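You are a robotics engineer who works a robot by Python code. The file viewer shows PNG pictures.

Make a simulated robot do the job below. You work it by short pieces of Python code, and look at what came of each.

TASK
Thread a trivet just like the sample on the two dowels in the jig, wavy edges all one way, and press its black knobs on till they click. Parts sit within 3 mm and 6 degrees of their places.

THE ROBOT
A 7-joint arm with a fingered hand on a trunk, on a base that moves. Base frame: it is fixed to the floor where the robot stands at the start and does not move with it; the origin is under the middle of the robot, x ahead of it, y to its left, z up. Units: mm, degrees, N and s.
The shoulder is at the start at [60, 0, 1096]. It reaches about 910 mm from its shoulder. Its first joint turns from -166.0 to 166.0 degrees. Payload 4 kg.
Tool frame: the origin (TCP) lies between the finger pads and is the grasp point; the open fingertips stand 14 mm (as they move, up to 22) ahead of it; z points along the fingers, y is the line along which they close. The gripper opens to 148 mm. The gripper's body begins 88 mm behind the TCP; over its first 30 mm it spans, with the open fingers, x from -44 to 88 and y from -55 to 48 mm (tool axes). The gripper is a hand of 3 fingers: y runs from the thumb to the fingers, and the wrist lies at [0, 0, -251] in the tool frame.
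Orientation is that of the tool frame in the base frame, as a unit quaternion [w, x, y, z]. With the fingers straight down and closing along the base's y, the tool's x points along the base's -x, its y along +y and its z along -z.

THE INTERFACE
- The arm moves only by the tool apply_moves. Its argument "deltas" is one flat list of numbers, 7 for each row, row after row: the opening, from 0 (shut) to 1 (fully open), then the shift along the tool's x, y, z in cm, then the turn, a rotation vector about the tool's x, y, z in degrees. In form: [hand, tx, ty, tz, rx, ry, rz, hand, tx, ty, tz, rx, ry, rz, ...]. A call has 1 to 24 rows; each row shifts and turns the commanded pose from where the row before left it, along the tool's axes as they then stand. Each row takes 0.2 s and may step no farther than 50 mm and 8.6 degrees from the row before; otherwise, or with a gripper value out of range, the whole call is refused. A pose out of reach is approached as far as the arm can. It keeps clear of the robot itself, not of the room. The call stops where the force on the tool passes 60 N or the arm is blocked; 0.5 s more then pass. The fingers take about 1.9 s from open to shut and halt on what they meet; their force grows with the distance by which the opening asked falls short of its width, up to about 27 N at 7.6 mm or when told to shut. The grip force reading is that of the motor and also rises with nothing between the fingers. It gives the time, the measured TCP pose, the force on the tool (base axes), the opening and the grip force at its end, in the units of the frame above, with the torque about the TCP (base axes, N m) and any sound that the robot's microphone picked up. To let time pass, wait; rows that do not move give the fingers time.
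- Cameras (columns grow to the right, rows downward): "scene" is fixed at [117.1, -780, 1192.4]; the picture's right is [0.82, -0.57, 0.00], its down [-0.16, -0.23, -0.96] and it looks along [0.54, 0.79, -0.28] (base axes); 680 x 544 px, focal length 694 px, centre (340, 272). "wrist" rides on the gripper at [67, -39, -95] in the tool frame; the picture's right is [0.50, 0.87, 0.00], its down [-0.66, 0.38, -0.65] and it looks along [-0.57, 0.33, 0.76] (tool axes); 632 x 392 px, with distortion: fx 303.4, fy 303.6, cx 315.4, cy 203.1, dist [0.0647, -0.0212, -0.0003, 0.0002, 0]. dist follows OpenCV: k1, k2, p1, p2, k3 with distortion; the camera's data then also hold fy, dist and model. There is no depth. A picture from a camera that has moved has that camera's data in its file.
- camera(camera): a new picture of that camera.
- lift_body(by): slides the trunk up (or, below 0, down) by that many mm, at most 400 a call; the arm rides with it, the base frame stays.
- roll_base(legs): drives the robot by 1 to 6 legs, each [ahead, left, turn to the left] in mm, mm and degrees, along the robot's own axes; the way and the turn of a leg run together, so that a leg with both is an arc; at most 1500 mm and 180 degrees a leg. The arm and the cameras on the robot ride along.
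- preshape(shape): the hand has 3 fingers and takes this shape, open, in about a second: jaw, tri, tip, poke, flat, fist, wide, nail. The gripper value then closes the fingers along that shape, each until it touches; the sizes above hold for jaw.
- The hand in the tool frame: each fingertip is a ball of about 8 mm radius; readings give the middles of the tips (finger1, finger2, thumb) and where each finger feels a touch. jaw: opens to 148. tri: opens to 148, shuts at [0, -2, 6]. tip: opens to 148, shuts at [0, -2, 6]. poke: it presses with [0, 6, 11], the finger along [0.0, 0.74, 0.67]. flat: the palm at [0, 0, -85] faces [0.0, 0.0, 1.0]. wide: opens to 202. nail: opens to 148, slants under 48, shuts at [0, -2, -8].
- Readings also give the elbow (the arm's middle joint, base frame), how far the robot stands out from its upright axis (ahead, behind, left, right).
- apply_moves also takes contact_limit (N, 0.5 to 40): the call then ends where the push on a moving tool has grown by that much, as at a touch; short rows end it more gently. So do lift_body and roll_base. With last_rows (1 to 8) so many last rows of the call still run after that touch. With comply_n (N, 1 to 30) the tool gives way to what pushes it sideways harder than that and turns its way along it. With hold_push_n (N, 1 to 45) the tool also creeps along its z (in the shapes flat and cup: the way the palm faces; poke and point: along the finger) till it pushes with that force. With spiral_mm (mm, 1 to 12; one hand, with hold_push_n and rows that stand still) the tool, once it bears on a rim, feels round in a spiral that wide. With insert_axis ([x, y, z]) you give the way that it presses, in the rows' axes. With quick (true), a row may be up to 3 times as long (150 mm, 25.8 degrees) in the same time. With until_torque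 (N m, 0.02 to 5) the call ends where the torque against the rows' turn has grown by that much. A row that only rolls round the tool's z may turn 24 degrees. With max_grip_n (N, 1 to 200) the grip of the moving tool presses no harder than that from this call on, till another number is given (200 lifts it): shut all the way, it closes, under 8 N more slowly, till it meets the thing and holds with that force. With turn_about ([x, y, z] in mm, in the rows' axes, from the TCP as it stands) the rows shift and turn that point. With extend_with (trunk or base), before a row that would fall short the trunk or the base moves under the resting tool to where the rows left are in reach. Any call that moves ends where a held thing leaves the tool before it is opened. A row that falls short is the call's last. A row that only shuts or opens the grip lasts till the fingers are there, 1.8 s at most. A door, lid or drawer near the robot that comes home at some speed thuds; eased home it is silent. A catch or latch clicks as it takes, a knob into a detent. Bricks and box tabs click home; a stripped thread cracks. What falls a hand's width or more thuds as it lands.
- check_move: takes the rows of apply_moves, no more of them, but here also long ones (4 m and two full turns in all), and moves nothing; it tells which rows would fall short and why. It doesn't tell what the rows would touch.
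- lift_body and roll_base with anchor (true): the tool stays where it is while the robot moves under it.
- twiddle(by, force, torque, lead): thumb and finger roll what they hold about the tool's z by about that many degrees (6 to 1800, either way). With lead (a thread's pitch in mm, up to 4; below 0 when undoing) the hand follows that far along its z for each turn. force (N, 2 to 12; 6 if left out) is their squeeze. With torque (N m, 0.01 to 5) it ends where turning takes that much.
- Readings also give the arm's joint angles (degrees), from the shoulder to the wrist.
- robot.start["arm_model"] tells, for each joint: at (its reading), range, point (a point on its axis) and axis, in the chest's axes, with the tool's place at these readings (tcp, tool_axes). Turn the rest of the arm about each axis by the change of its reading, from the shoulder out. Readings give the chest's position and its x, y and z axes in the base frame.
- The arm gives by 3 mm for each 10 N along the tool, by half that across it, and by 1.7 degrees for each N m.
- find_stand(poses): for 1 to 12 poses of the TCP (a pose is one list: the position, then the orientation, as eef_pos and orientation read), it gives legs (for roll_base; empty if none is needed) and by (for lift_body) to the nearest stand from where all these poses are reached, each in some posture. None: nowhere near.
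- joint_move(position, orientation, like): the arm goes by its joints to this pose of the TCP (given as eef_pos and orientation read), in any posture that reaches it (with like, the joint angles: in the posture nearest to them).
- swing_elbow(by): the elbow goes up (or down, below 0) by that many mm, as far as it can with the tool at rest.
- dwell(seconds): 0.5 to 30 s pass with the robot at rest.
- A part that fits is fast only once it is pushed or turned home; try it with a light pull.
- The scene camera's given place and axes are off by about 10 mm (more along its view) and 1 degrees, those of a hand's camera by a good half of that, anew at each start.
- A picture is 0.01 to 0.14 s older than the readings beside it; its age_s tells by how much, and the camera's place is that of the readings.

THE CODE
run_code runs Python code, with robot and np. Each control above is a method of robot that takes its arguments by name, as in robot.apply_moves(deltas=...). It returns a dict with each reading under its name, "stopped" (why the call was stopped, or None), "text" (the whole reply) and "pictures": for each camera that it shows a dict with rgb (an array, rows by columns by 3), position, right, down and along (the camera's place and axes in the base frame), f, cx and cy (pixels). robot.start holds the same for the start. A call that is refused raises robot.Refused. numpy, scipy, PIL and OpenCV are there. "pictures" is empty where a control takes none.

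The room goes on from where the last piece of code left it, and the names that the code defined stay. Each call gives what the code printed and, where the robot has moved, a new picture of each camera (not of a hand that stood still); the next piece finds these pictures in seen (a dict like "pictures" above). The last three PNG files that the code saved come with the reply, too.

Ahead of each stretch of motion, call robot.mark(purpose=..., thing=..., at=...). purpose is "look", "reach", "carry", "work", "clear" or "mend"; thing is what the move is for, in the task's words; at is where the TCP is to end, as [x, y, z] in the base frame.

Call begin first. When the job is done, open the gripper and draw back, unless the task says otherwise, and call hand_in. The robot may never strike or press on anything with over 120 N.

Request:
begin()

```text
The code runs in /workdir/runs/start0.
t: 0.0
eef_pos: [264.0, -215.0, 1135.9]
orientation: [0.0, 0.001, 1.0, 0.001]
force: [-0.2, 0.4, -0.1]
moment: [-0.01, 0.02, -0.01]
finger_gap: 147.9
finger_force: 0.1
shape: jaw
fingertips: [[70.9, 41.3, 6.0], [-70.7, 40.7, 5.8], [1.1, -82.3, 6.1]]
joint angles: [-2.0, -14.5, -40.2, 115.2, -9.6, 76.2, -125.0]
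elbow: [4.4, -23.9, 1429.2]
trunk travel left (down, up): [-531.0, 59.0]
robot x, y, heading: [-0.6, 1.5, -0.0]
stands out: [347.0, 285.0, 312.0, 306.0]
chest position: [-1.1, -0.8, 1096.1]
chest axes: [[1.0, 0.0, 0.0], [0.0, 1.0, 0.0], [0.0, 0.0, 1.0]]
at 0 s; pictures: scene, wrist
```

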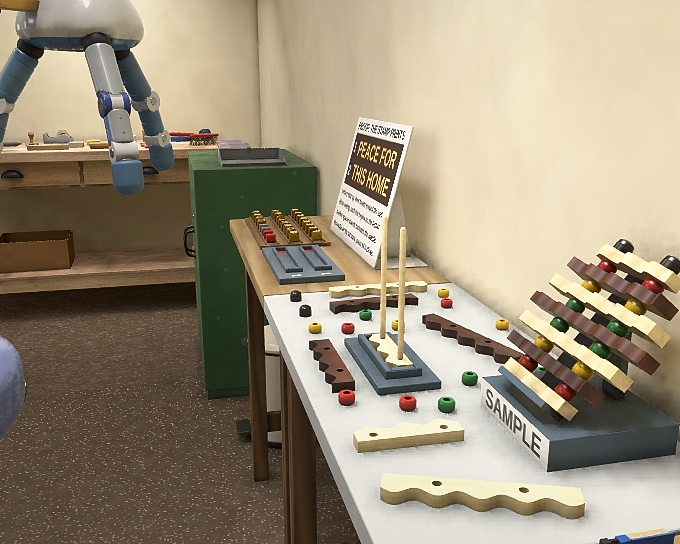

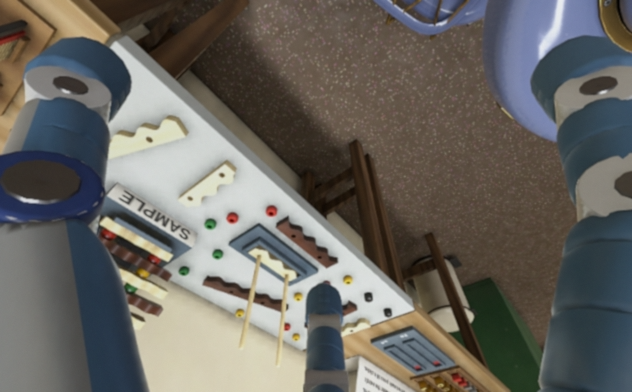

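```python
import cv2, json
from PIL import Image
S=robot.start
for k,v in S.items():
    if k!='pictures': print(k, v)
for k,p in S['pictures'].items():
    print(k,{a:(b if a!='rgb' else b.shape) for a,b in p.items()})
def crop(img,x0,y0,x1,y1,s,name):
    im=Image.fromarray(np.ascontiguousarray(img[y0:y1,x0:x1])).resize((int((x1-x0)*s),int((y1-y0)*s)),Image.BICUBIC); im.save(name)
sc=S['pictures']['scene']['rgb']
crop(sc,460,220,680,480,4,'a.png')
crop(sc,270,210,540,430,4,'b.png')
crop(S['pictures']['wrist']['rgb'],90,100,420,392,3.5,'c.png')
```

```text
stopped None
text t: 0.0
eef_pos: [264.0, -215.0, 1135.9]
orientation: [0.0, 0.001, 1.0, 0.001]
force: [-0.2, 0.4, -0.1]
moment: [-0.01, 0.02, -0.01]
finger_gap: 147.9
finger_force: 0.1
shape: jaw
fingertips: [[70.9, 41.3, 6.0], [-70.7, 40.7, 5.8], [1.1, -82.3, 6.1]]
joint angles: [-2.0, -14.5, -40.2, 115.2, -9.6, 76.2, -125.0]
elbow: [4.4, -23.9, 1429.2]
trunk travel left (down, up): [-531.0, 59.0]
robot x, y, heading: [-0.6, 1.5, -0.0]
stands out: [347.0, 285.0, 312.0, 306.0]
chest position: [-1.1, -0.8, 1096.1]
chest axes: [[1.0, 0.0, 0.0], [0.0, 1.0, 0.0], [0.0, 0.0, 1.0]]
t 0.0
eef_pos [264.0, -215.0, 1135.9]
orientation [0.0, 0.001, 1.0, 0.001]
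force [-0.2, 0.4, -0.1]
moment [-0.01, 0.02, -0.01]
finger_gap 147.9
finger_force 0.1
shape jaw
fingertips [[70.9, 41.3, 6.0], [-70.7, 40.7, 5.8], [1.1, -82.3, 6.1]]
joint angles [-2.0, -14.5, -40.2, 115.2, -9.6, 76.2, -125.0]
elbow [4.4, -23.9, 1429.2]
trunk travel left (down, up) [-531.0, 59.0]
robot x, y, heading [-0.6, 1.5, -0.0]
stands out [347.0, 285.0, 312.0, 306.0]
chest position [-1.1, -0.8, 1096.1]
chest axes [[1.0, 0.0, 0.0], [0.0, 1.0, 0.0], [0.0, 0.0, 1.0]]
arm_model {'at': [-2.03, -14.53, -40.24, 115.16, -9.61, 76.23, -124.99], 'range': [[-164.0, 164.0], [-84.0, 118.0], [-147.0, 147.0], [2.0, 147.0], [-164.0, 164.0], [-115.0, 115.0], [-172.0, 172.0]], 'point': [[60.0, 0.0, -161.7], [60.0, 0.0, 0.2], [34.7, -0.9, 97.9], [3.4, -25.6, 333.0], [89.3, -93.2, 343.3], [264.3, -215.6, 291.0], [264.3, -215.6, 221.0]], 'axis': [[0.0, 0.0, -1.0], [-0.0354, 0.9994, 0.0], [-0.2507, -0.0089, 0.968], [0.5979, 0.785, 0.1621], [0.7957, -0.5568, -0.2382], [0.5733, 0.8193, 0.0], [-0.0001, 0.0, -1.0]], 'slides': [False, False, False, False, False, False, False], 'tcp': [264.3, -215.6, 40.3], 'tool_axes': [[-1.0, 0.0, 0.0001], [0.0, 1.0, 0.0], [-0.0001, 0.0, -1.0]]}
scene {'position': array([ 117.1, -780. , 1192.4]), 'right': array([ 0.8235, -0.5674,  0.    ]), 'down': array([-0.1583, -0.2297, -0.9603]), 'along': array([ 0.5448,  0.7908, -0.2789]), 'f': 694.1, 'cx': 340.0, 'cy': 272.0, 'age_s': 0.031, 'rgb': (544, 680, 3)}
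wrist {'position': array([ 197.3, -253.9, 1230.2]), 'right': array([-5.002e-01,  8.659e-01, -1.000e-04]), 'down': array([0.6557, 0.3789, 0.6531]), 'along': array([ 0.5655,  0.3266, -0.7573]), 'f': 303.4, 'cx': 315.4, 'cy': 203.1, 'fy': 303.6, 'dist': array([ 0.0647, -0.0212, -0.0003,  0.0002,  0.    ]), 'model': 'radial', 'age_s': 0.043, 'rgb': (392, 632, 3)}
at 0 s; pictures: a.png, b.png, c.png
```

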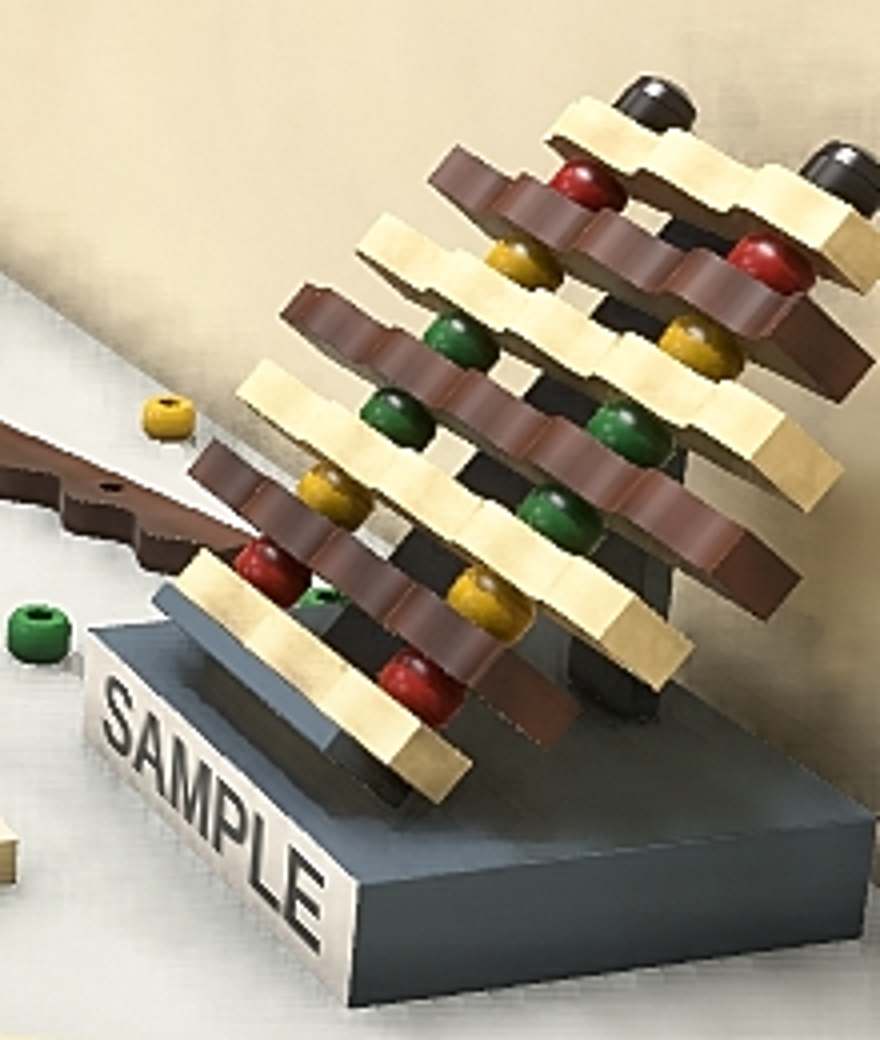

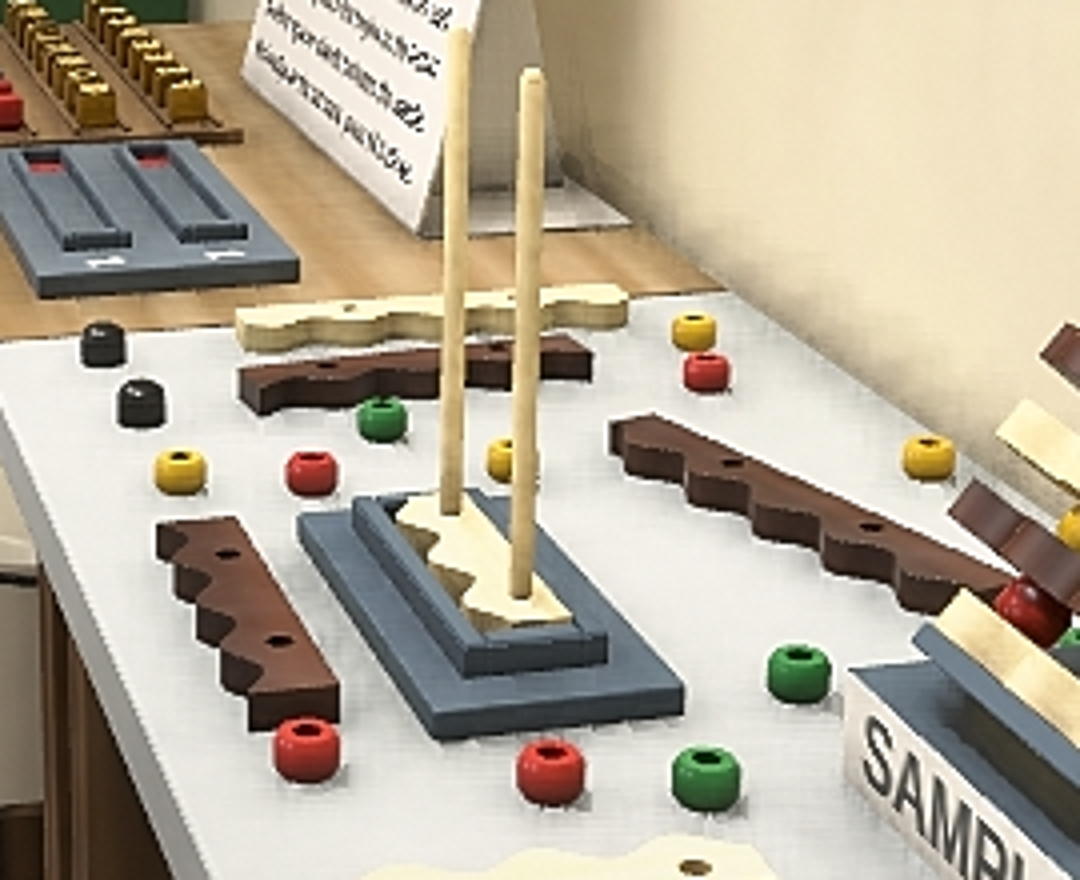

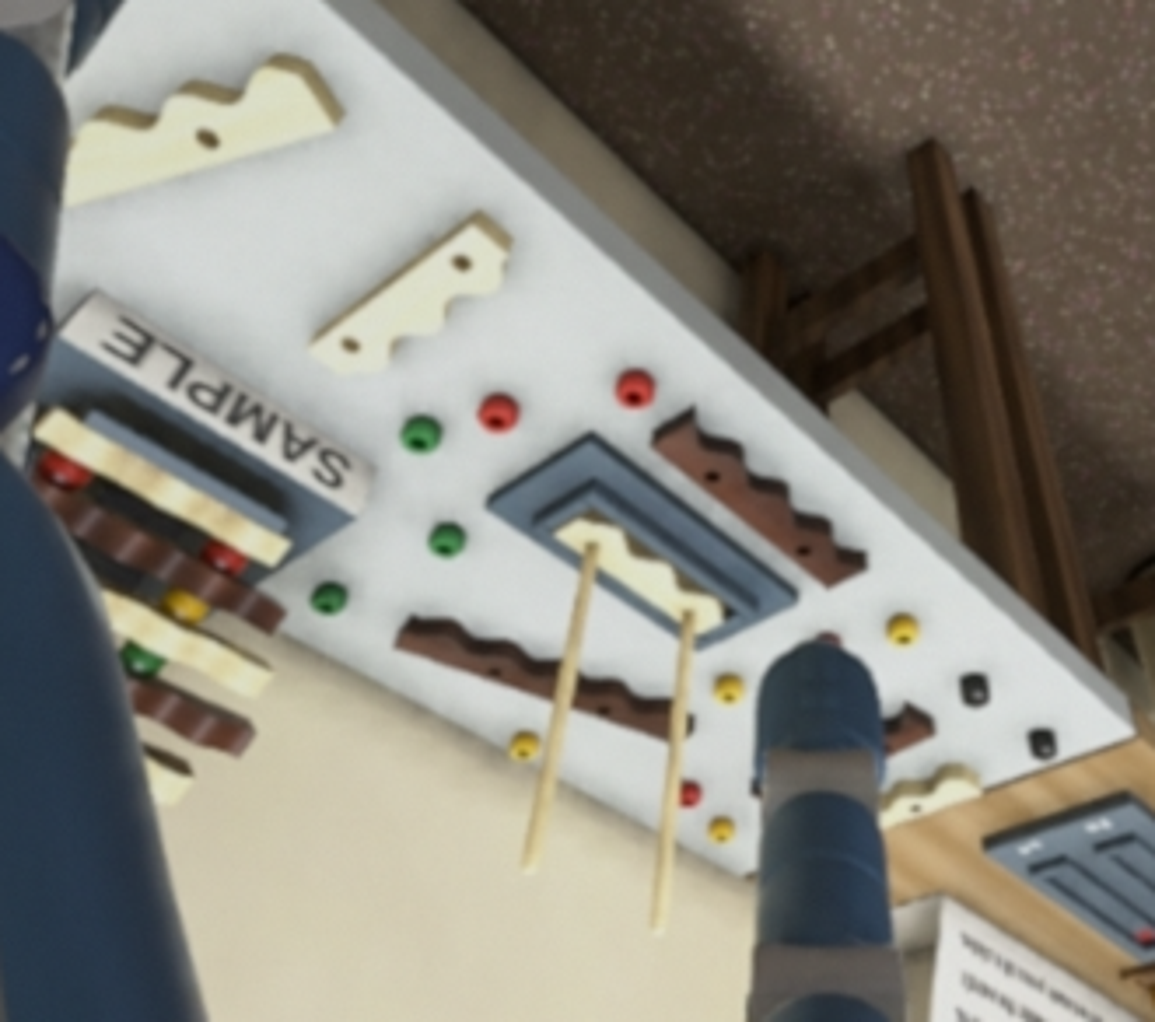

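```python
from scipy.spatial.transform import Rotation as Rot
from scipy.optimize import least_squares
np.set_printoptions(precision=2,suppress=True,linewidth=160)
def camR(p): return np.array([p['right'],p['down'],p['along']]).T
def ray(p,u,v):
    if 'dist' in p:
        K=np.array([[p['f'],0,p['cx']],[0,p['fy'],p['cy']],[0,0,1]])
        x,y=cv2.undistortPoints(np.array([[[u,v]]],float),K,np.array(p['dist'],float))[0,0]
    else: x,y=(u-p['cx'])/p['f'],(v-p['cy'])/p['f']
    d=camR(p)@np.array([x,y,1.]); return np.array(p['position'],float),d/np.linalg.norm(d)
def proj(p,X):
    X=np.atleast_2d(np.array(X,float)); c=(X-p['position'])@camR(p)
    x,y=c[:,0]/c[:,2],c[:,1]/c[:,2]
    if 'dist' in p:
        k1,k2,p1,p2,k3=p['dist']; r2=x*x+y*y; s=1+k1*r2+k2*r2**2+k3*r2**3
        x,y=x*s+2*p1*x*y+p2*(r2+2*x*x),y*s+p1*(r2+2*y*y)+2*p2*x*y
        return np.c_[p['f']*x+p['cx'],p['fy']*y+p['cy']]
    return np.c_[p['f']*x+p['cx'],p['f']*y+p['cy']]
def tri(rays):
    A=np.zeros((3,3));b=np.zeros(3)
    for o,d in rays:
        M=np.eye(3)-np.outer(d,d);A+=M;b+=M@o
    X=np.linalg.solve(A,b)
    return X,[round(float(np.linalg.norm(np.cross(X-o,d))),1) for o,d in rays]
def onz(p,u,v,z):
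    o,d=ray(p,u,v); return o+d*(z-o[2])/d[2]
P0s=S['pictures']['scene'];P0w=S['pictures']['wrist']
def b2s(x,y): return (270+x/4-0.5,210+y/4-0.5)
def c2w(x,y): return (90+x/3.5-0.5,100+y/3.5-0.5)
pairs={'R1':((307,750),(635,388)),'R2':((551,773),(498,412)),'G1':((706,779),(421,435)),'G2':((799,674),(447,540)),
'Y1':((180,472),(902,630)),'K1':((141,403),(974,689)),'K2':((103,345),(1042,743)),'Y4':((928,458),(524,747)),'Y3':((694,332),(721,830)),'R4':((706,373),(688,795)),'Y2':((511,460),(728,689)),
'topA':((533,70),(529,868)),'topB':((459,30),(658,930)),'baseA':((521,596),(592,547)),'baseB':((451,513),(688,614)),
'h1':((279,640),(712,477)),'h2':((228,553),(804,550)),'h3':((871,526),(496,671)),'h4':((733,462),(604,709))}
for k,(a,b) in pairs.items():
    print(k,*tri([ray(P0s,*b2s(*a)),ray(P0w,*c2w(*b))]))
crop(sc,340,400,620,544,4,'a.png')
crop(sc,280,270,470,350,6,'b.png')
```

```text
R1 [ 573.95 -132.94  800.58] [1.8, 1.8]
R2 [ 624.83 -191.12  802.85] [2.4, 2.4]
G1 [ 660.73 -221.93  803.97] [3.0, 3.0]
G2 [ 741.42 -180.53  802.5 ] [3.7, 3.7]
Y1 [692.29 123.23 790.35] [4.7, 4.7]
K1 [727.73 210.61 788.28] [5.0, 5.0]
K2 [765.25 304.57 783.82] [6.0, 6.0]
Y4 [942.58 -52.94 800.22] [6.9, 6.9]
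Y3 [994.39 141.78 794.1 ] [8.0, 8.0]
R4 [954.52  90.77 795.1 ] [7.6, 7.6]
Y2 [806.27  48.48 795.83] [5.9, 5.9]
topA [ 679.26 -109.97 1004.96] [5.8, 5.8]
topB [ 713.57  -28.96 1001.9 ] [7.6, 7.6]
baseA [ 682.45 -107.42  819.55] [4.5, 4.5]
baseB [714.97 -27.69 817.1 ] [5.2, 5.2]
h1 [609.65 -66.72 805.25] [2.8, 2.8]
h2 [643.12  14.97 801.55] [3.1, 3.1]
h3 [ 850.59 -108.02  807.44] [4.7, 4.7]
h4 [860.95 -23.46 805.07] [5.2, 5.2]
at 0 s; pictures: a.png, b.png
```

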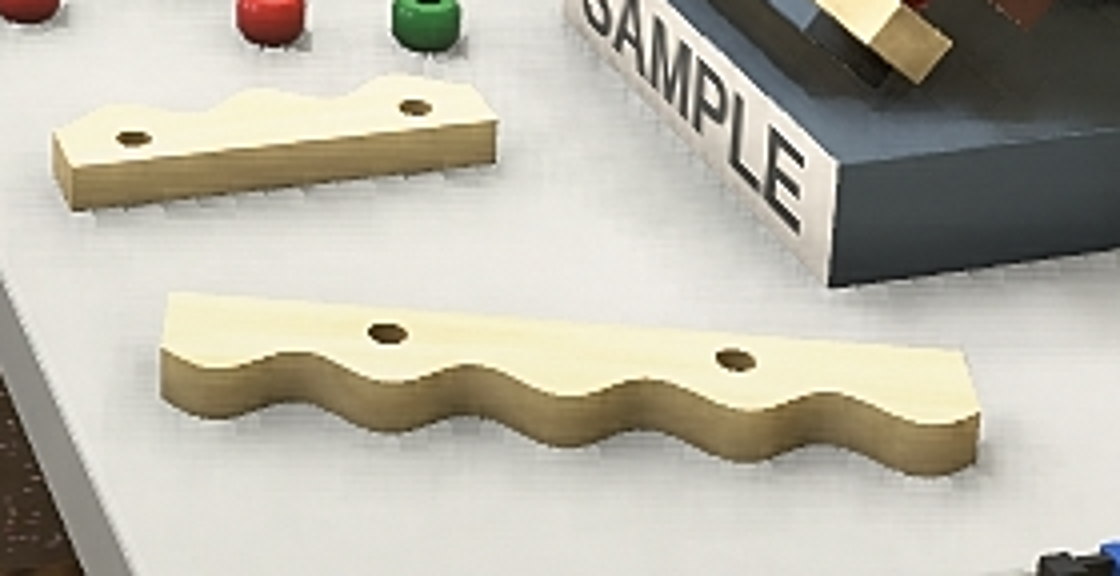

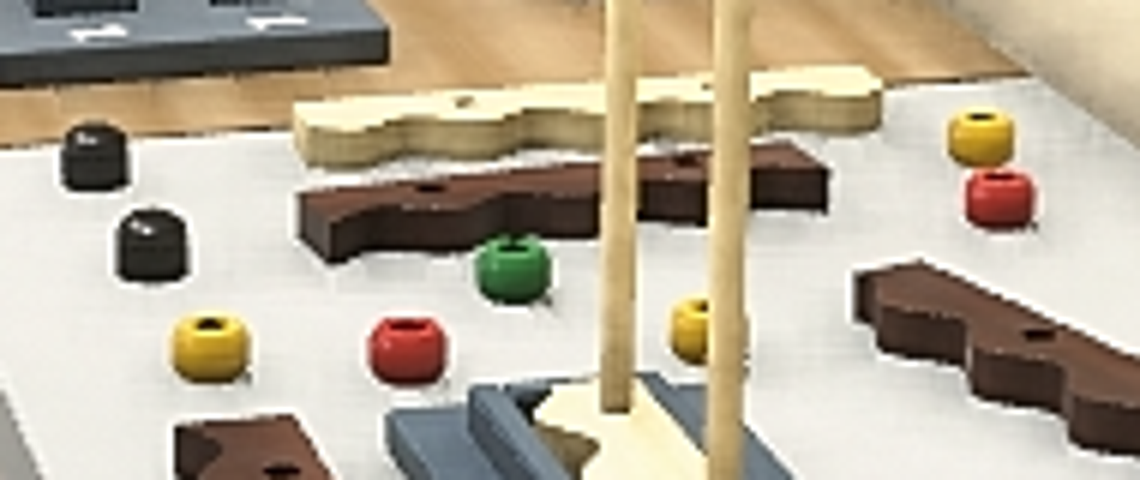

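```python
crop(sc,0,0,200,210,5,'a.png')
# rough BA with flat table + vertical dowels
def adj(p,d):
    q=dict(p); R=camR(p); R2=R@Rot.from_rotvec(np.radians(d[3:6])).as_matrix()
    q['position']=np.array(p['position'])+R@d[:3]; q['right'],q['down'],q['along']=R2.T; return q
keys=list(pairs)
def unpack(x):
    ds,dw=x[:6],x[6:12]; X=x[13:].reshape(-1,3); return ds,dw,x[12],dict(zip(keys,X))
def res(x):
    ds,dw,zt,X=unpack(x); a=adj(P0s,ds); b=adj(P0w,dw); r=[ds[:2]/8,ds[2:3]/15,ds[3:]/0.8,dw[:3]/4,dw[3:]/0.5]
    for k,(u,v) in pairs.items():
        r+= [(proj(a,X[k])[0]-np.array(b2s(*u))-0.125)/0.6,(proj(b,X[k])[0]-np.array(c2w(*v))-0.14)/0.6]
        if k[0] in 'RGYK': r.append([(X[k][2]-zt-8)/0.5])
        if k[0]=='h': r.append([(X[k][2]-zt-14)/1.])
    for s in 'AB': r.append((X['top'+s]-X['base'+s])[:2]/1.)
    return np.concatenate(r)
x0=np.r_[np.zeros(12),790,np.concatenate([tri([ray(P0s,*b2s(*a)),ray(P0w,*c2w(*b))])[0] for a,b in pairs.values()])]
so=least_squares(res,x0); ds,dw,zt,X=unpack(so.x); print(so.cost,ds,dw,zt)
for k in X: print(k,X[k])
Ps=adj(P0s,ds);Pw=adj(P0w,dw)
e1=onz(Ps,264,296,zt);e2=onz(Ps,360,535,zt);print('edge',e1,e2, onz(Pw,*c2w(1135,735),zt),onz(Pw,*c2w(320,0),zt))
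def a2s(x,y): return (340+x/4-0.375,400+y/4-0.375)
def f2s(x,y): return (280+x/6-0.42,270+y/6-0.42)
for nm,pts in {'LLnear':[a2s(387,333),a2s(735,360),a2s(168,292),a2s(964,351)],'LS':[a2s(134,138),a2s(415,106),a2s(73,167),a2s(497,120)],
 'LLfar':[f2s(463,101),f2s(712,87),f2s(295,103),f2s(866,66)],'DMfar':[f2s(430,187),f2s(685,161),f2s(298,194),f2s(795,142)],
 'DMnear':[b2s(279,640),b2s(228,553),b2s(340,685),b2s(236,517)]}.items():
    Q=[onz(Ps,*p,zt+14) for p in pts]; print(nm,Q[0],Q[1],np.linalg.norm(Q[0]-Q[1]),np.linalg.norm(Q[2]-Q[3]))
print('sample knob',[onz(Ps,*p,z) for p in [(623,246),(671,264)] for z in (980,1000)])
print('sample base',[onz(Ps,*p,zt) for p in [(481,405),(548,471),(676,454)]])
```

```text
4.755902760788539 [-3.3  -2.49 -7.46  0.84 -0.24  0.07] [-0.6   0.01  0.99  0.18 -0.26 -0.29] 814.7639040830757
R1 [ 557.41 -142.05  822.75]
R2 [ 608.99 -196.81  822.75]
G1 [ 644.99 -226.15  822.75]
G2 [ 722.15 -186.68  822.72]
Y1 [659.77  92.27 822.72]
K1 [690.67 171.78 822.82]
K2 [720.36 252.98 822.78]
Y4 [913.9  -64.52 822.77]
Y3 [953.73 116.12 822.74]
R4 [917.06  68.37 822.72]
Y2 [775.4   28.17 822.77]
topA [ 661.3  -117.92 1018.96]
topB [ 690.79  -42.33 1017.62]
baseA [ 661.41 -117.83  841.33]
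baseB [690.69 -42.38 840.77]
h1 [589.83 -79.72 828.99]
h2 [618.5   -4.87 828.84]
h3 [ 826.69 -117.    828.84]
h4 [832.98 -37.43 828.87]
edge [685.57 308.19 814.76] [ 420.02 -360.28  814.76] [686.86 311.41 814.76] [ 438.35 -332.51  814.76]
LLnear [ 514.65 -353.27  828.76] [ 573.91 -407.84  828.76] 80.5641813778006 187.21289893427127
LS [ 522.12 -243.54  828.76] [ 596.99 -273.23  828.76] 80.54472875432614 119.45329219102528
LLfar [835.1  222.62 828.76] [908.24 190.56 828.76] 79.86699912969537 185.99993875550095
DMfar [776.12 156.91 828.76] [852.64 134.5  828.76] 79.74007038975748 156.60546994963565
DMnear [590.44 -78.29 828.76] [619.31  -3.51 828.76] 80.15996561279826 154.2305707370895
sample knob [array([ 947.76, -240.64,  980.  ]), array([ 870.57, -290.7 , 1000.  ]), array([ 910.32, -332.31,  980.  ]), array([ 836.58, -373.91, 1000.  ])]
sample base [array([ 690.18, -239.8 ,  814.76]), array([ 637.93, -385.  ,  814.76]), array([ 776.39, -439.94,  814.76])]
at 0 s; pictures: a.png
```

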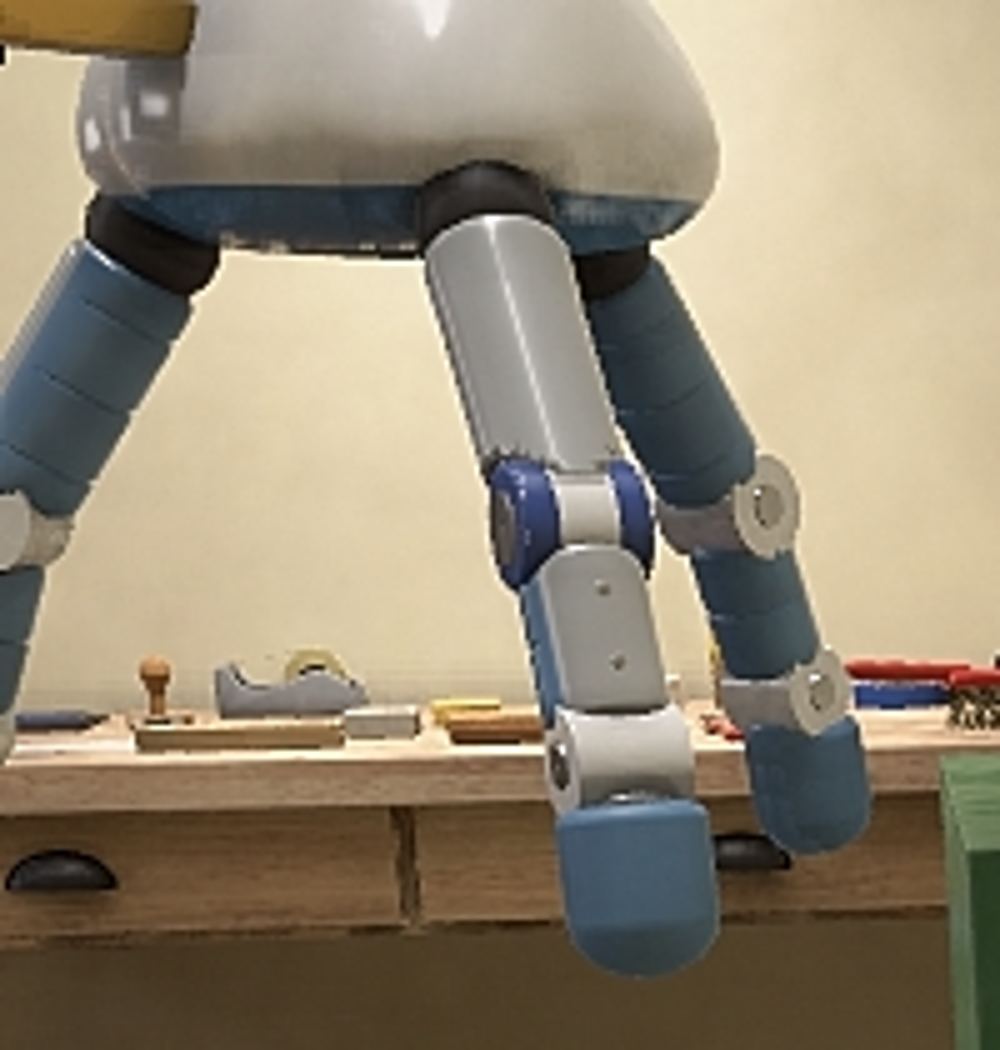

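```python
th=np.radians(-21.7); N=np.array([np.cos(th),np.sin(th),0]); T=np.array([-np.sin(th),np.cos(th),0])
def nt(p): return np.array([p@N,p@T,p[2]])
print('back edge',[nt(onz(Ps,*p,zt)) for p in [b2s(735,293),b2s(940,450),(678,425)]], nt(onz(Pw,*c2w(750,878),zt)),nt(onz(Pw,*c2w(290,645),zt)))
for k in X: print(k,nt(X[k]))
print('G3',nt(onz(Ps,*b2s(382,419),zt+8)),'G4',nt(onz(Pw,*c2w(328,598),zt+8)),'R3',nt(onz(Ps,*b2s(312,473),zt+8)))
print('sample base',[nt(onz(Ps,*p,zt)) for p in [(481,405),(548,471),(676,454)]])
def Rdown(yaw):  # yaw = heading of tool y in the base
    a=np.radians(yaw); y=np.array([np.cos(a),np.sin(a),0]); z=np.array([0,0,-1.]); return np.c_[np.cross(y,z),y,z]
def quat(R):
    q=Rot.from_matrix(R).as_quat(); return [float(q[3]),float(q[0]),float(q[1]),float(q[2])]
poses=[list(map(float,X[k]+[0,0,6]))+quat(Rdown(-22)) for k in ['Y3','Y4','R4','K2','R1','topA','topB']]+[[544,-380,828]+quat(Rdown(47)),[871,206,828]+quat(Rdown(66))]
print(robot.find_stand(poses=poses))
# floor features near the table
for nm,p in {'leg1':(260,480),'leg2':(245,440)}.items(): print(nm,nt(onz(Ps,*p,0)))
print([nt(onz(Pw,*p,0)) for p in [(355,143),(305,174),(430,235)]])
Image.fromarray(P0w['rgb']).resize((1264,784),Image.BICUBIC).save('a.png')
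```

```text
back edge [array([895.92, 542.88, 814.76]), array([892.02, 306.77, 814.76]), array([929.68, -66.  , 814.76])] [889.41 551.88 814.76] [910.27 104.38 814.76]
R1 [570.44  74.11 822.75]
R2 [638.6   42.31 822.75]
G1 [682.9   28.36 822.75]
G2 [740.    93.56 822.72]
Y1 [578.9  329.68 822.72]
K1 [578.21 414.98 822.82]
K2 [575.77 501.4  822.78]
Y4 [872.99 277.96 822.77]
Y3 [843.21 460.53 822.74]
R4 [826.79 402.6  822.72]
Y2 [710.04 312.88 822.77]
topA [ 658.04  134.96 1018.96]
topB [ 657.49  216.08 1017.62]
baseA [658.11 135.07 841.33]
baseB [657.41 216.   840.77]
h1 [577.51 144.02 828.99]
h2 [576.47 224.17 828.84]
h3 [811.36 196.96 828.84]
h4 [787.79 273.22 828.87]
G3 [672.53 374.02 822.76] G4 [838.63  84.12 822.76] R3 [629.05 316.61 822.76]
sample base [array([729.93,  32.39, 814.76]), array([ 735.08, -121.85,  814.76]), array([ 884.04, -121.7 ,  814.76])]
{'stopped': None, 'text': 'legs: [[375.0, 150.0, 0.0]]\nby: 0.0', 'legs': [[375.0, 150.0, 0.0]], 'by': 0.0, 'pictures': {}}
leg1 [ 565.78 1235.71    0.  ]
leg2 [ 542.79 1497.67    0.  ]
[array([572.36, 487.87,   0.  ]), array([860.37, 479.82,   0.  ]), array([ 564.11, 1257.69,    0.  ])]
at 0 s; pictures: scene, wrist, a.png
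```

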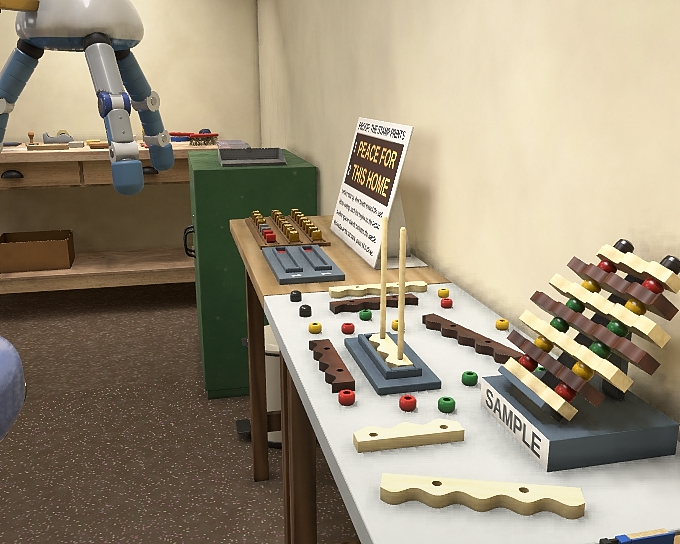

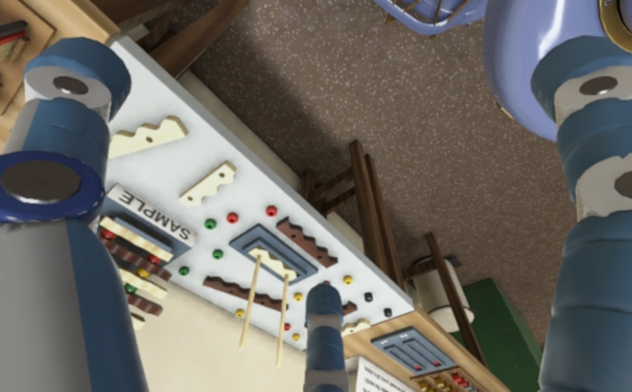

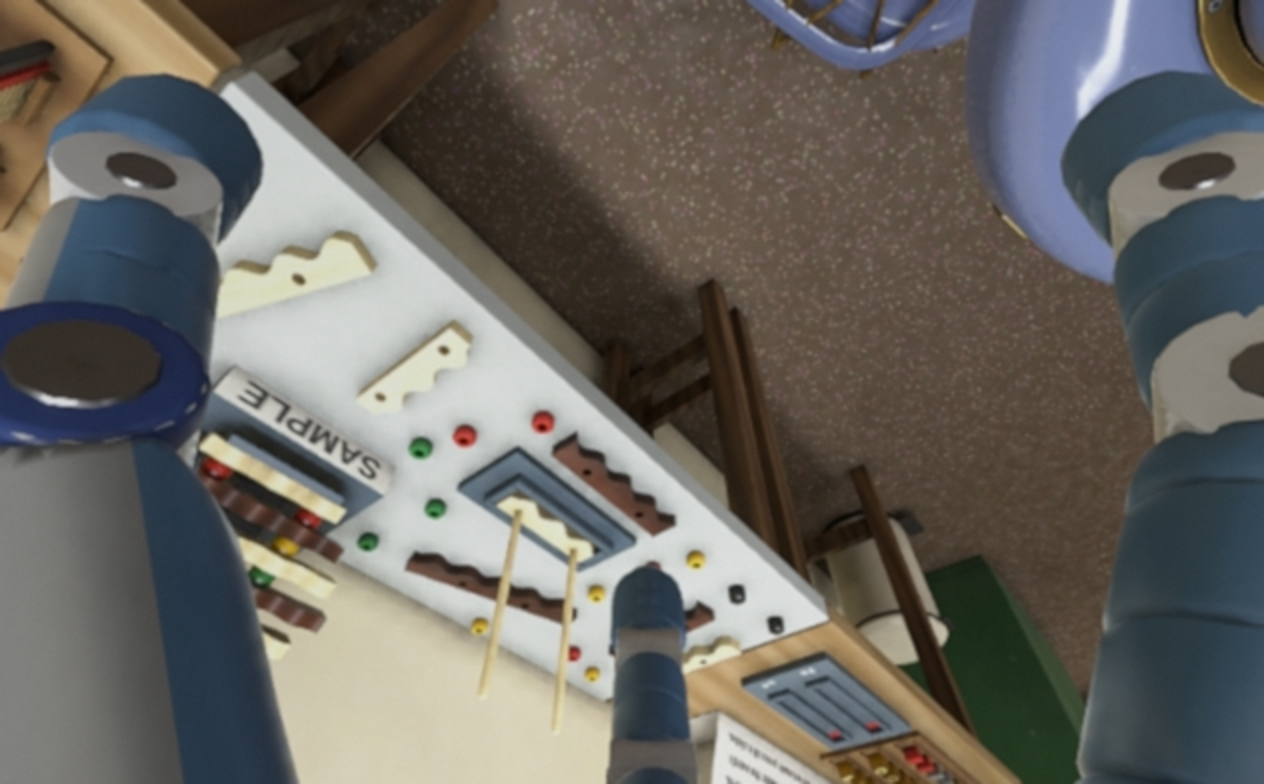

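```python
for z in (0,100,200): print(z,[onz(Pw,*p,z)[:2] for p in [(428,35),(374,0),(484,15)]])
for z in (700,800,900): print('trunk',z,[onz(Pw,*p,z)[:2] for p in [(484,30),(495,95),(550,138)]])
for p in [(25,385),(15,350),(10,425)]:
    o,d=ray(Ps,*p); print([o+d*(y-o[1])/d[1] for y in (-150,-50,0)])
print('leg right',[nt(onz(Pw,*p,z)) for p,z in [((240,5),300),((240,5),0),((165,65),700)]])
AM=S['arm_model']
def fk(q,full=False):
    R=np.eye(3);t=np.zeros(3);pts=[]
    for i in range(7):
        p=np.array(AM['point'][i]);a=np.array(AM['axis'][i]);a=a/np.linalg.norm(a)
        pts.append(R@p+t)
        Ri=Rot.from_rotvec(a*np.radians(q[i]-AM['at'][i])).as_matrix()
        t=t+R@(p-Ri@p);R=R@Ri
    out=(R@np.array(AM['tcp'])+t,R@np.array(AM['tool_axes']).T)
    return out+(pts,) if full else out
for q4 in (2,10,20,30,40,60,90,115,147):
    q=list(AM['at']);q[3]=q4;_,_,pts=fk(q,True);print(q4,np.linalg.norm(pts[5]-pts[1]))
```

```text
0 [array([231.56, 217.8 ]), array([244.3 , -11.42]), array([ 95.85, 339.33])]
100 [array([228.85, 179.42]), array([240.54, -31.16]), array([104.17, 291.06])]
200 [array([226.13, 141.04]), array([236.79, -50.9 ]), array([112.5 , 242.79])]
trunk 700 [array([167.08,  17.28]), array([224.56, 114.02]), array([230.21, 269.9 ])]
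trunk 800 [array([172.96, -33.98]), array([219.58,  44.5 ]), array([224.16, 170.93])]
trunk 900 [array([178.83, -85.23]), array([214.59, -25.03]), array([218.11,  71.96])]
[array([ 200.59, -150.  ,  934.93]), array([214.78, -50.  , 893.58]), array([221.87,   0.  , 872.91])]
[array([ 196.33, -150.  ,  969.5 ]), array([209.84, -50.  , 933.61]), array([216.6 ,  -0.  , 915.66])]
[array([ 184.07, -150.  ,  900.26]), array([195.65, -50.  , 853.44]), array([201.44,   0.  , 830.02])]
leg right [array([ 516.48, -181.19,  300.  ]), array([ 593.42, -187.12,    0.  ]), array([ 571.9, -192.1,  700. ])]
2 661.1602435186808
10 663.8446469607985
20 662.6538137652002
30 656.4217602598011
40 645.1959732298167
60 608.1427885175498
90 518.4434574606671
115 416.39819464389575
147 257.83145956181403
at 0 s; pictures: none, as the robot has not moved
```

```python
VIEWS=[dict(w=P0w,s=P0s,r=S)]
robot.mark(purpose="reach",thing="first red bead",at=[451.6,-174.3,1136])
r=robot.roll_base(legs=[[259,176,-21.7]])
print(r['text'])
```

```text
t: 2.4
eef_pos: [450.5, -177.0, 1136.5]
orientation: [-0.001, 0.189, 0.982, 0.0]
force: [0.4, 0.0, 0.5]
moment: [0.0, -0.05, 0.03]
finger_gap: 147.9
finger_force: 0.0
shape: jaw
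fingertips: [[70.9, 41.3, 6.0], [-70.7, 40.7, 5.8], [1.1, -82.3, 6.1]]
joint angles: [-2.0, -14.5, -40.2, 115.2, -9.6, 76.2, -125.0]
elbow: [277.4, 93.9, 1430.4]
trunk travel left (down, up): [-531.0, 59.0]
robot x, y, heading: [287.3, 121.3, -21.7]
stands out: [346.0, 324.0, 312.0, 322.0]
chest position: [284.3, 121.9, 1095.8]
chest axes: [[0.9291, -0.3698, 0.0005], [0.3698, 0.9291, 0.0002], [-0.0005, 0.0, 1.0]]
at 2 s; pictures: scene, wrist
```

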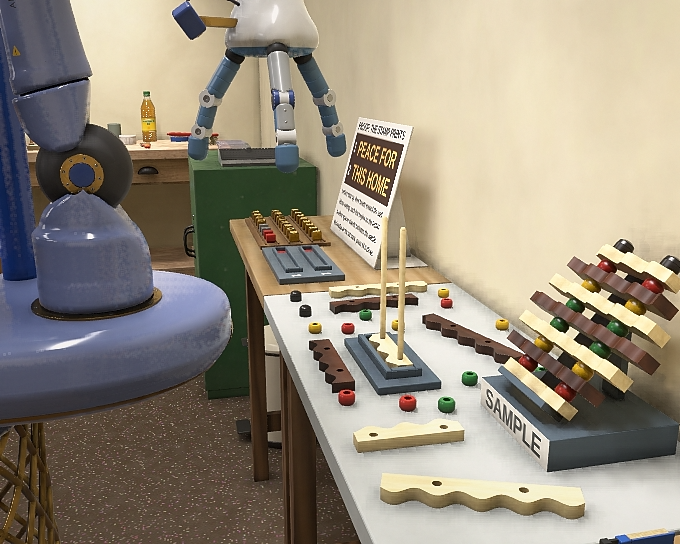

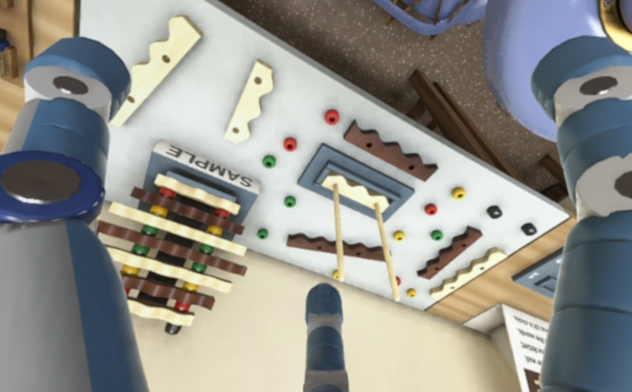

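```python
VIEWS.append(dict(w=seen['wrist'],s=seen['scene'],r=r))
PTS={k:X[k].copy() for k in X if k[0] in 'RGYK' or k[:3] in('top','bas')}
PTS['G3']=onz(Ps,*b2s(382,419),zt+8);PTS['G4']=onz(Pw,*c2w(328,598),zt+8);PTS['R3']=onz(Ps,*b2s(312,473),zt+8)
DS,DW,ZT=ds.copy(),dw.copy(),zt
def W(p): return adj(p,DW)
def SC(p): return adj(p,DS)
def blob(p,Xc,col,R=10.5,up=6,dbg=None):
    img=p['rgb'];u,v=proj(p,Xc)[0];d=(Xc-p['position'])@p['along']
    if d<30: return None
    rp=R*p['f']/d; h=int(rp*1.9+5)
    x0,y0=int(round(u))-h,int(round(v))-h
    if x0<0 or y0<0 or x0+2*h>=img.shape[1] or y0+2*h>=img.shape[0]: return None
    up=max(1,min(up,int(60/rp)+1))
    c=cv2.resize(img[y0:y0+2*h+1,x0:x0+2*h+1].astype(np.float32),None,fx=up,fy=up,interpolation=cv2.INTER_CUBIC)
    r_,g_,b_=c[...,0],c[...,1],c[...,2]
    bg=np.median(np.r_[c[0],c[-1],c[:,0],c[:,-1]],axis=0)
    if col=='R': s=bg[1]-g_; ok=(r_>g_*1.25)
    elif col=='G': s=bg[0]-r_; ok=(g_>r_*1.12)&(g_>b_*1.05)
    elif col=='Y': s=bg[2]-b_; ok=(r_>b_*1.3)&(g_>b_*1.2)
    else: s=bg[1]-g_; ok=np.ones_like(s,bool)
    yy,xx=np.mgrid[:c.shape[0],:c.shape[1]]; cu,cv_=(u-x0+.5)*up-.5,(v-y0+.5)*up-.5
    near=np.hypot(xx-cu,yy-cv_)<rp*up*0.9
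    if (ok&near).sum()<0.35*near.sum(): return None
    lev=np.percentile(s[ok&near],60)
    m=((s>0.5*lev)&ok).astype(np.uint8)
    n,lab=cv2.connectedComponents(m); ids=lab[near&(m>0)]
    if len(ids)==0: return None
    m=(lab==np.bincount(ids).argmax()).astype(np.uint8)
    cn=max(cv2.findContours(m,cv2.RETR_EXTERNAL,cv2.CHAIN_APPROX_NONE)[0],key=len); hull=cv2.convexHull(cn); M=cv2.moments(hull)
    if M['m00']<1: return None
    cx,cy=M['m10']/M['m00'],M['m01']/M['m00']
    if dbg is not None:
        z=np.clip(c,0,255).astype(np.uint8).copy(); cv2.polylines(z,[hull],True,(255,0,255),1); dbg.append(cv2.resize(z,(120,120)))
    return np.array([(cx+.5)/up-.5+x0,(cy+.5)/up-.5+y0]), np.sqrt(M['m00']/np.pi)/up*d/p['f']
def sheet(ims,name,n=10):
    while len(ims)%n: ims.append(np.zeros_like(ims[0]))
    Image.fromarray(np.vstack([np.hstack(ims[i:i+n]) for i in range(0,len(ims),n)])).save(name)
dbg=[];cand={}
for vi,cam in [(0,'s'),(0,'w'),(1,'w')]:
    p=(SC if cam=='s' else W)(VIEWS[vi][cam])
    for k in PTS:
        if k[0] in 'RGYK':
            b=blob(p,PTS[k],k[0],dbg=dbg)
            if b is not None:
                cand[(vi,cam,k)]=b[0]; cv2.putText(dbg[-1],f'{vi}{cam}{k}',(2,12),0,0.45,(0,0,255),1)
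                print(vi,cam,k,b[0],b[0]-proj(p,PTS[k])[0],round(b[1],1))
sheet(dbg,'a.png')
crop(VIEWS[1]['w']['rgb'],270,100,540,320,4.5,'b.png')
crop(VIEWS[1]['w']['rgb'],90,0,310,345,3.5,'c.png')
```

```text
0 s R1 [342.34 388.55] [-3.92 -8.65] 17.7
0 s R2 [407.21 402.57] [-0.08 -0.36] 10.7
0 s G1 [446.05 404.46] [-0.1   0.16] 10.3
0 s G2 [469.24 378.24] [-0.03  0.13] 10.3
0 s Y1 [314.67 328.01] [0.06 0.58] 9.9
0 s K1 [304.89 310.8 ] [-0.02  0.17] 11.0
0 s K2 [295.4  295.96] [0.01 0.03] 10.8
0 s Y4 [501.97 324.73] [0.23 0.74] 10.0
0 s Y3 [443.12 293.43] [0.04 0.86] 10.1
0 s R4 [445.14 299.74] [-0.96 -2.92] 13.2
0 s Y2 [394.8  324.97] [-2.63  0.4 ] 7.1
0 s G3 [364.88 314.17] [-0.08 -0.04] 10.5
0 s R3 [347.5  328.31] [0.04 0.6 ] 9.6
0 w R1 [271.13 210.58] [ 0.2  -0.09] 10.3
0 w R2 [232.08 217.5 ] [0.26 0.01] 10.5
0 w G1 [210.   223.47] [ 0.06 -0.37] 10.7
0 w G2 [217.37 253.71] [ 0.17 -0.32] 10.6
0 w Y1 [347.36 279.3 ] [ 0.07 -0.2 ] 10.2
0 w K1 [368.   296.53] [-0.01 -0.12] 11.2
0 w K2 [387.38 311.94] [-0.   -0.02] 11.1
0 w Y4 [238.95 312.55] [-0.54 -0.28] 10.9
0 w Y3 [295.55 336.23] [-0.02 -0.55] 8.7
0 w R4 [286.67 326.45] [ 0.54 -0.19] 9.2
0 w Y2 [297.57 295.81] [-0.15 -0.58] 9.0
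0 w G4 [183.61 270.34] [ 0.4 -0. ] 10.7
1 w R1 [331.57 116.48] [-0.2   0.47] 11.0
1 w R2 [289.75 143.79] [-0.17  0.78] 10.6
1 w G1 [268.77 160.97] [-0.56  0.42] 10.8
1 w G2 [289.53 201.03] [-0.3   0.66] 10.4
1 w Y1 [458.03 192.54] [0.3  0.93] 11.0
1 w K1 [493.89 211.47] [0.32 0.98] 12.6
1 w K2 [528.49 228.75] [0.67 1.35] 12.9
1 w Y4 [335.67 274.46] [-1.56  1.62] 10.4
1 w Y3 [410.82 292.25] [0.08 1.16] 10.3
1 w R4 [398.   280.68] [2.41 1.04] 6.6
1 w Y2 [398.36 235.27] [-0.02  1.02] 10.4
1 w G3 [436.33 234.74] [-0.21  0.79] 10.9
1 w G4 [262.17 233.19] [-0.08  1.02] 10.5
1 w R3 [430.39 208.94] [0.14 1.07] 10.5
at 2 s; pictures: a.png, b.png, c.png
```

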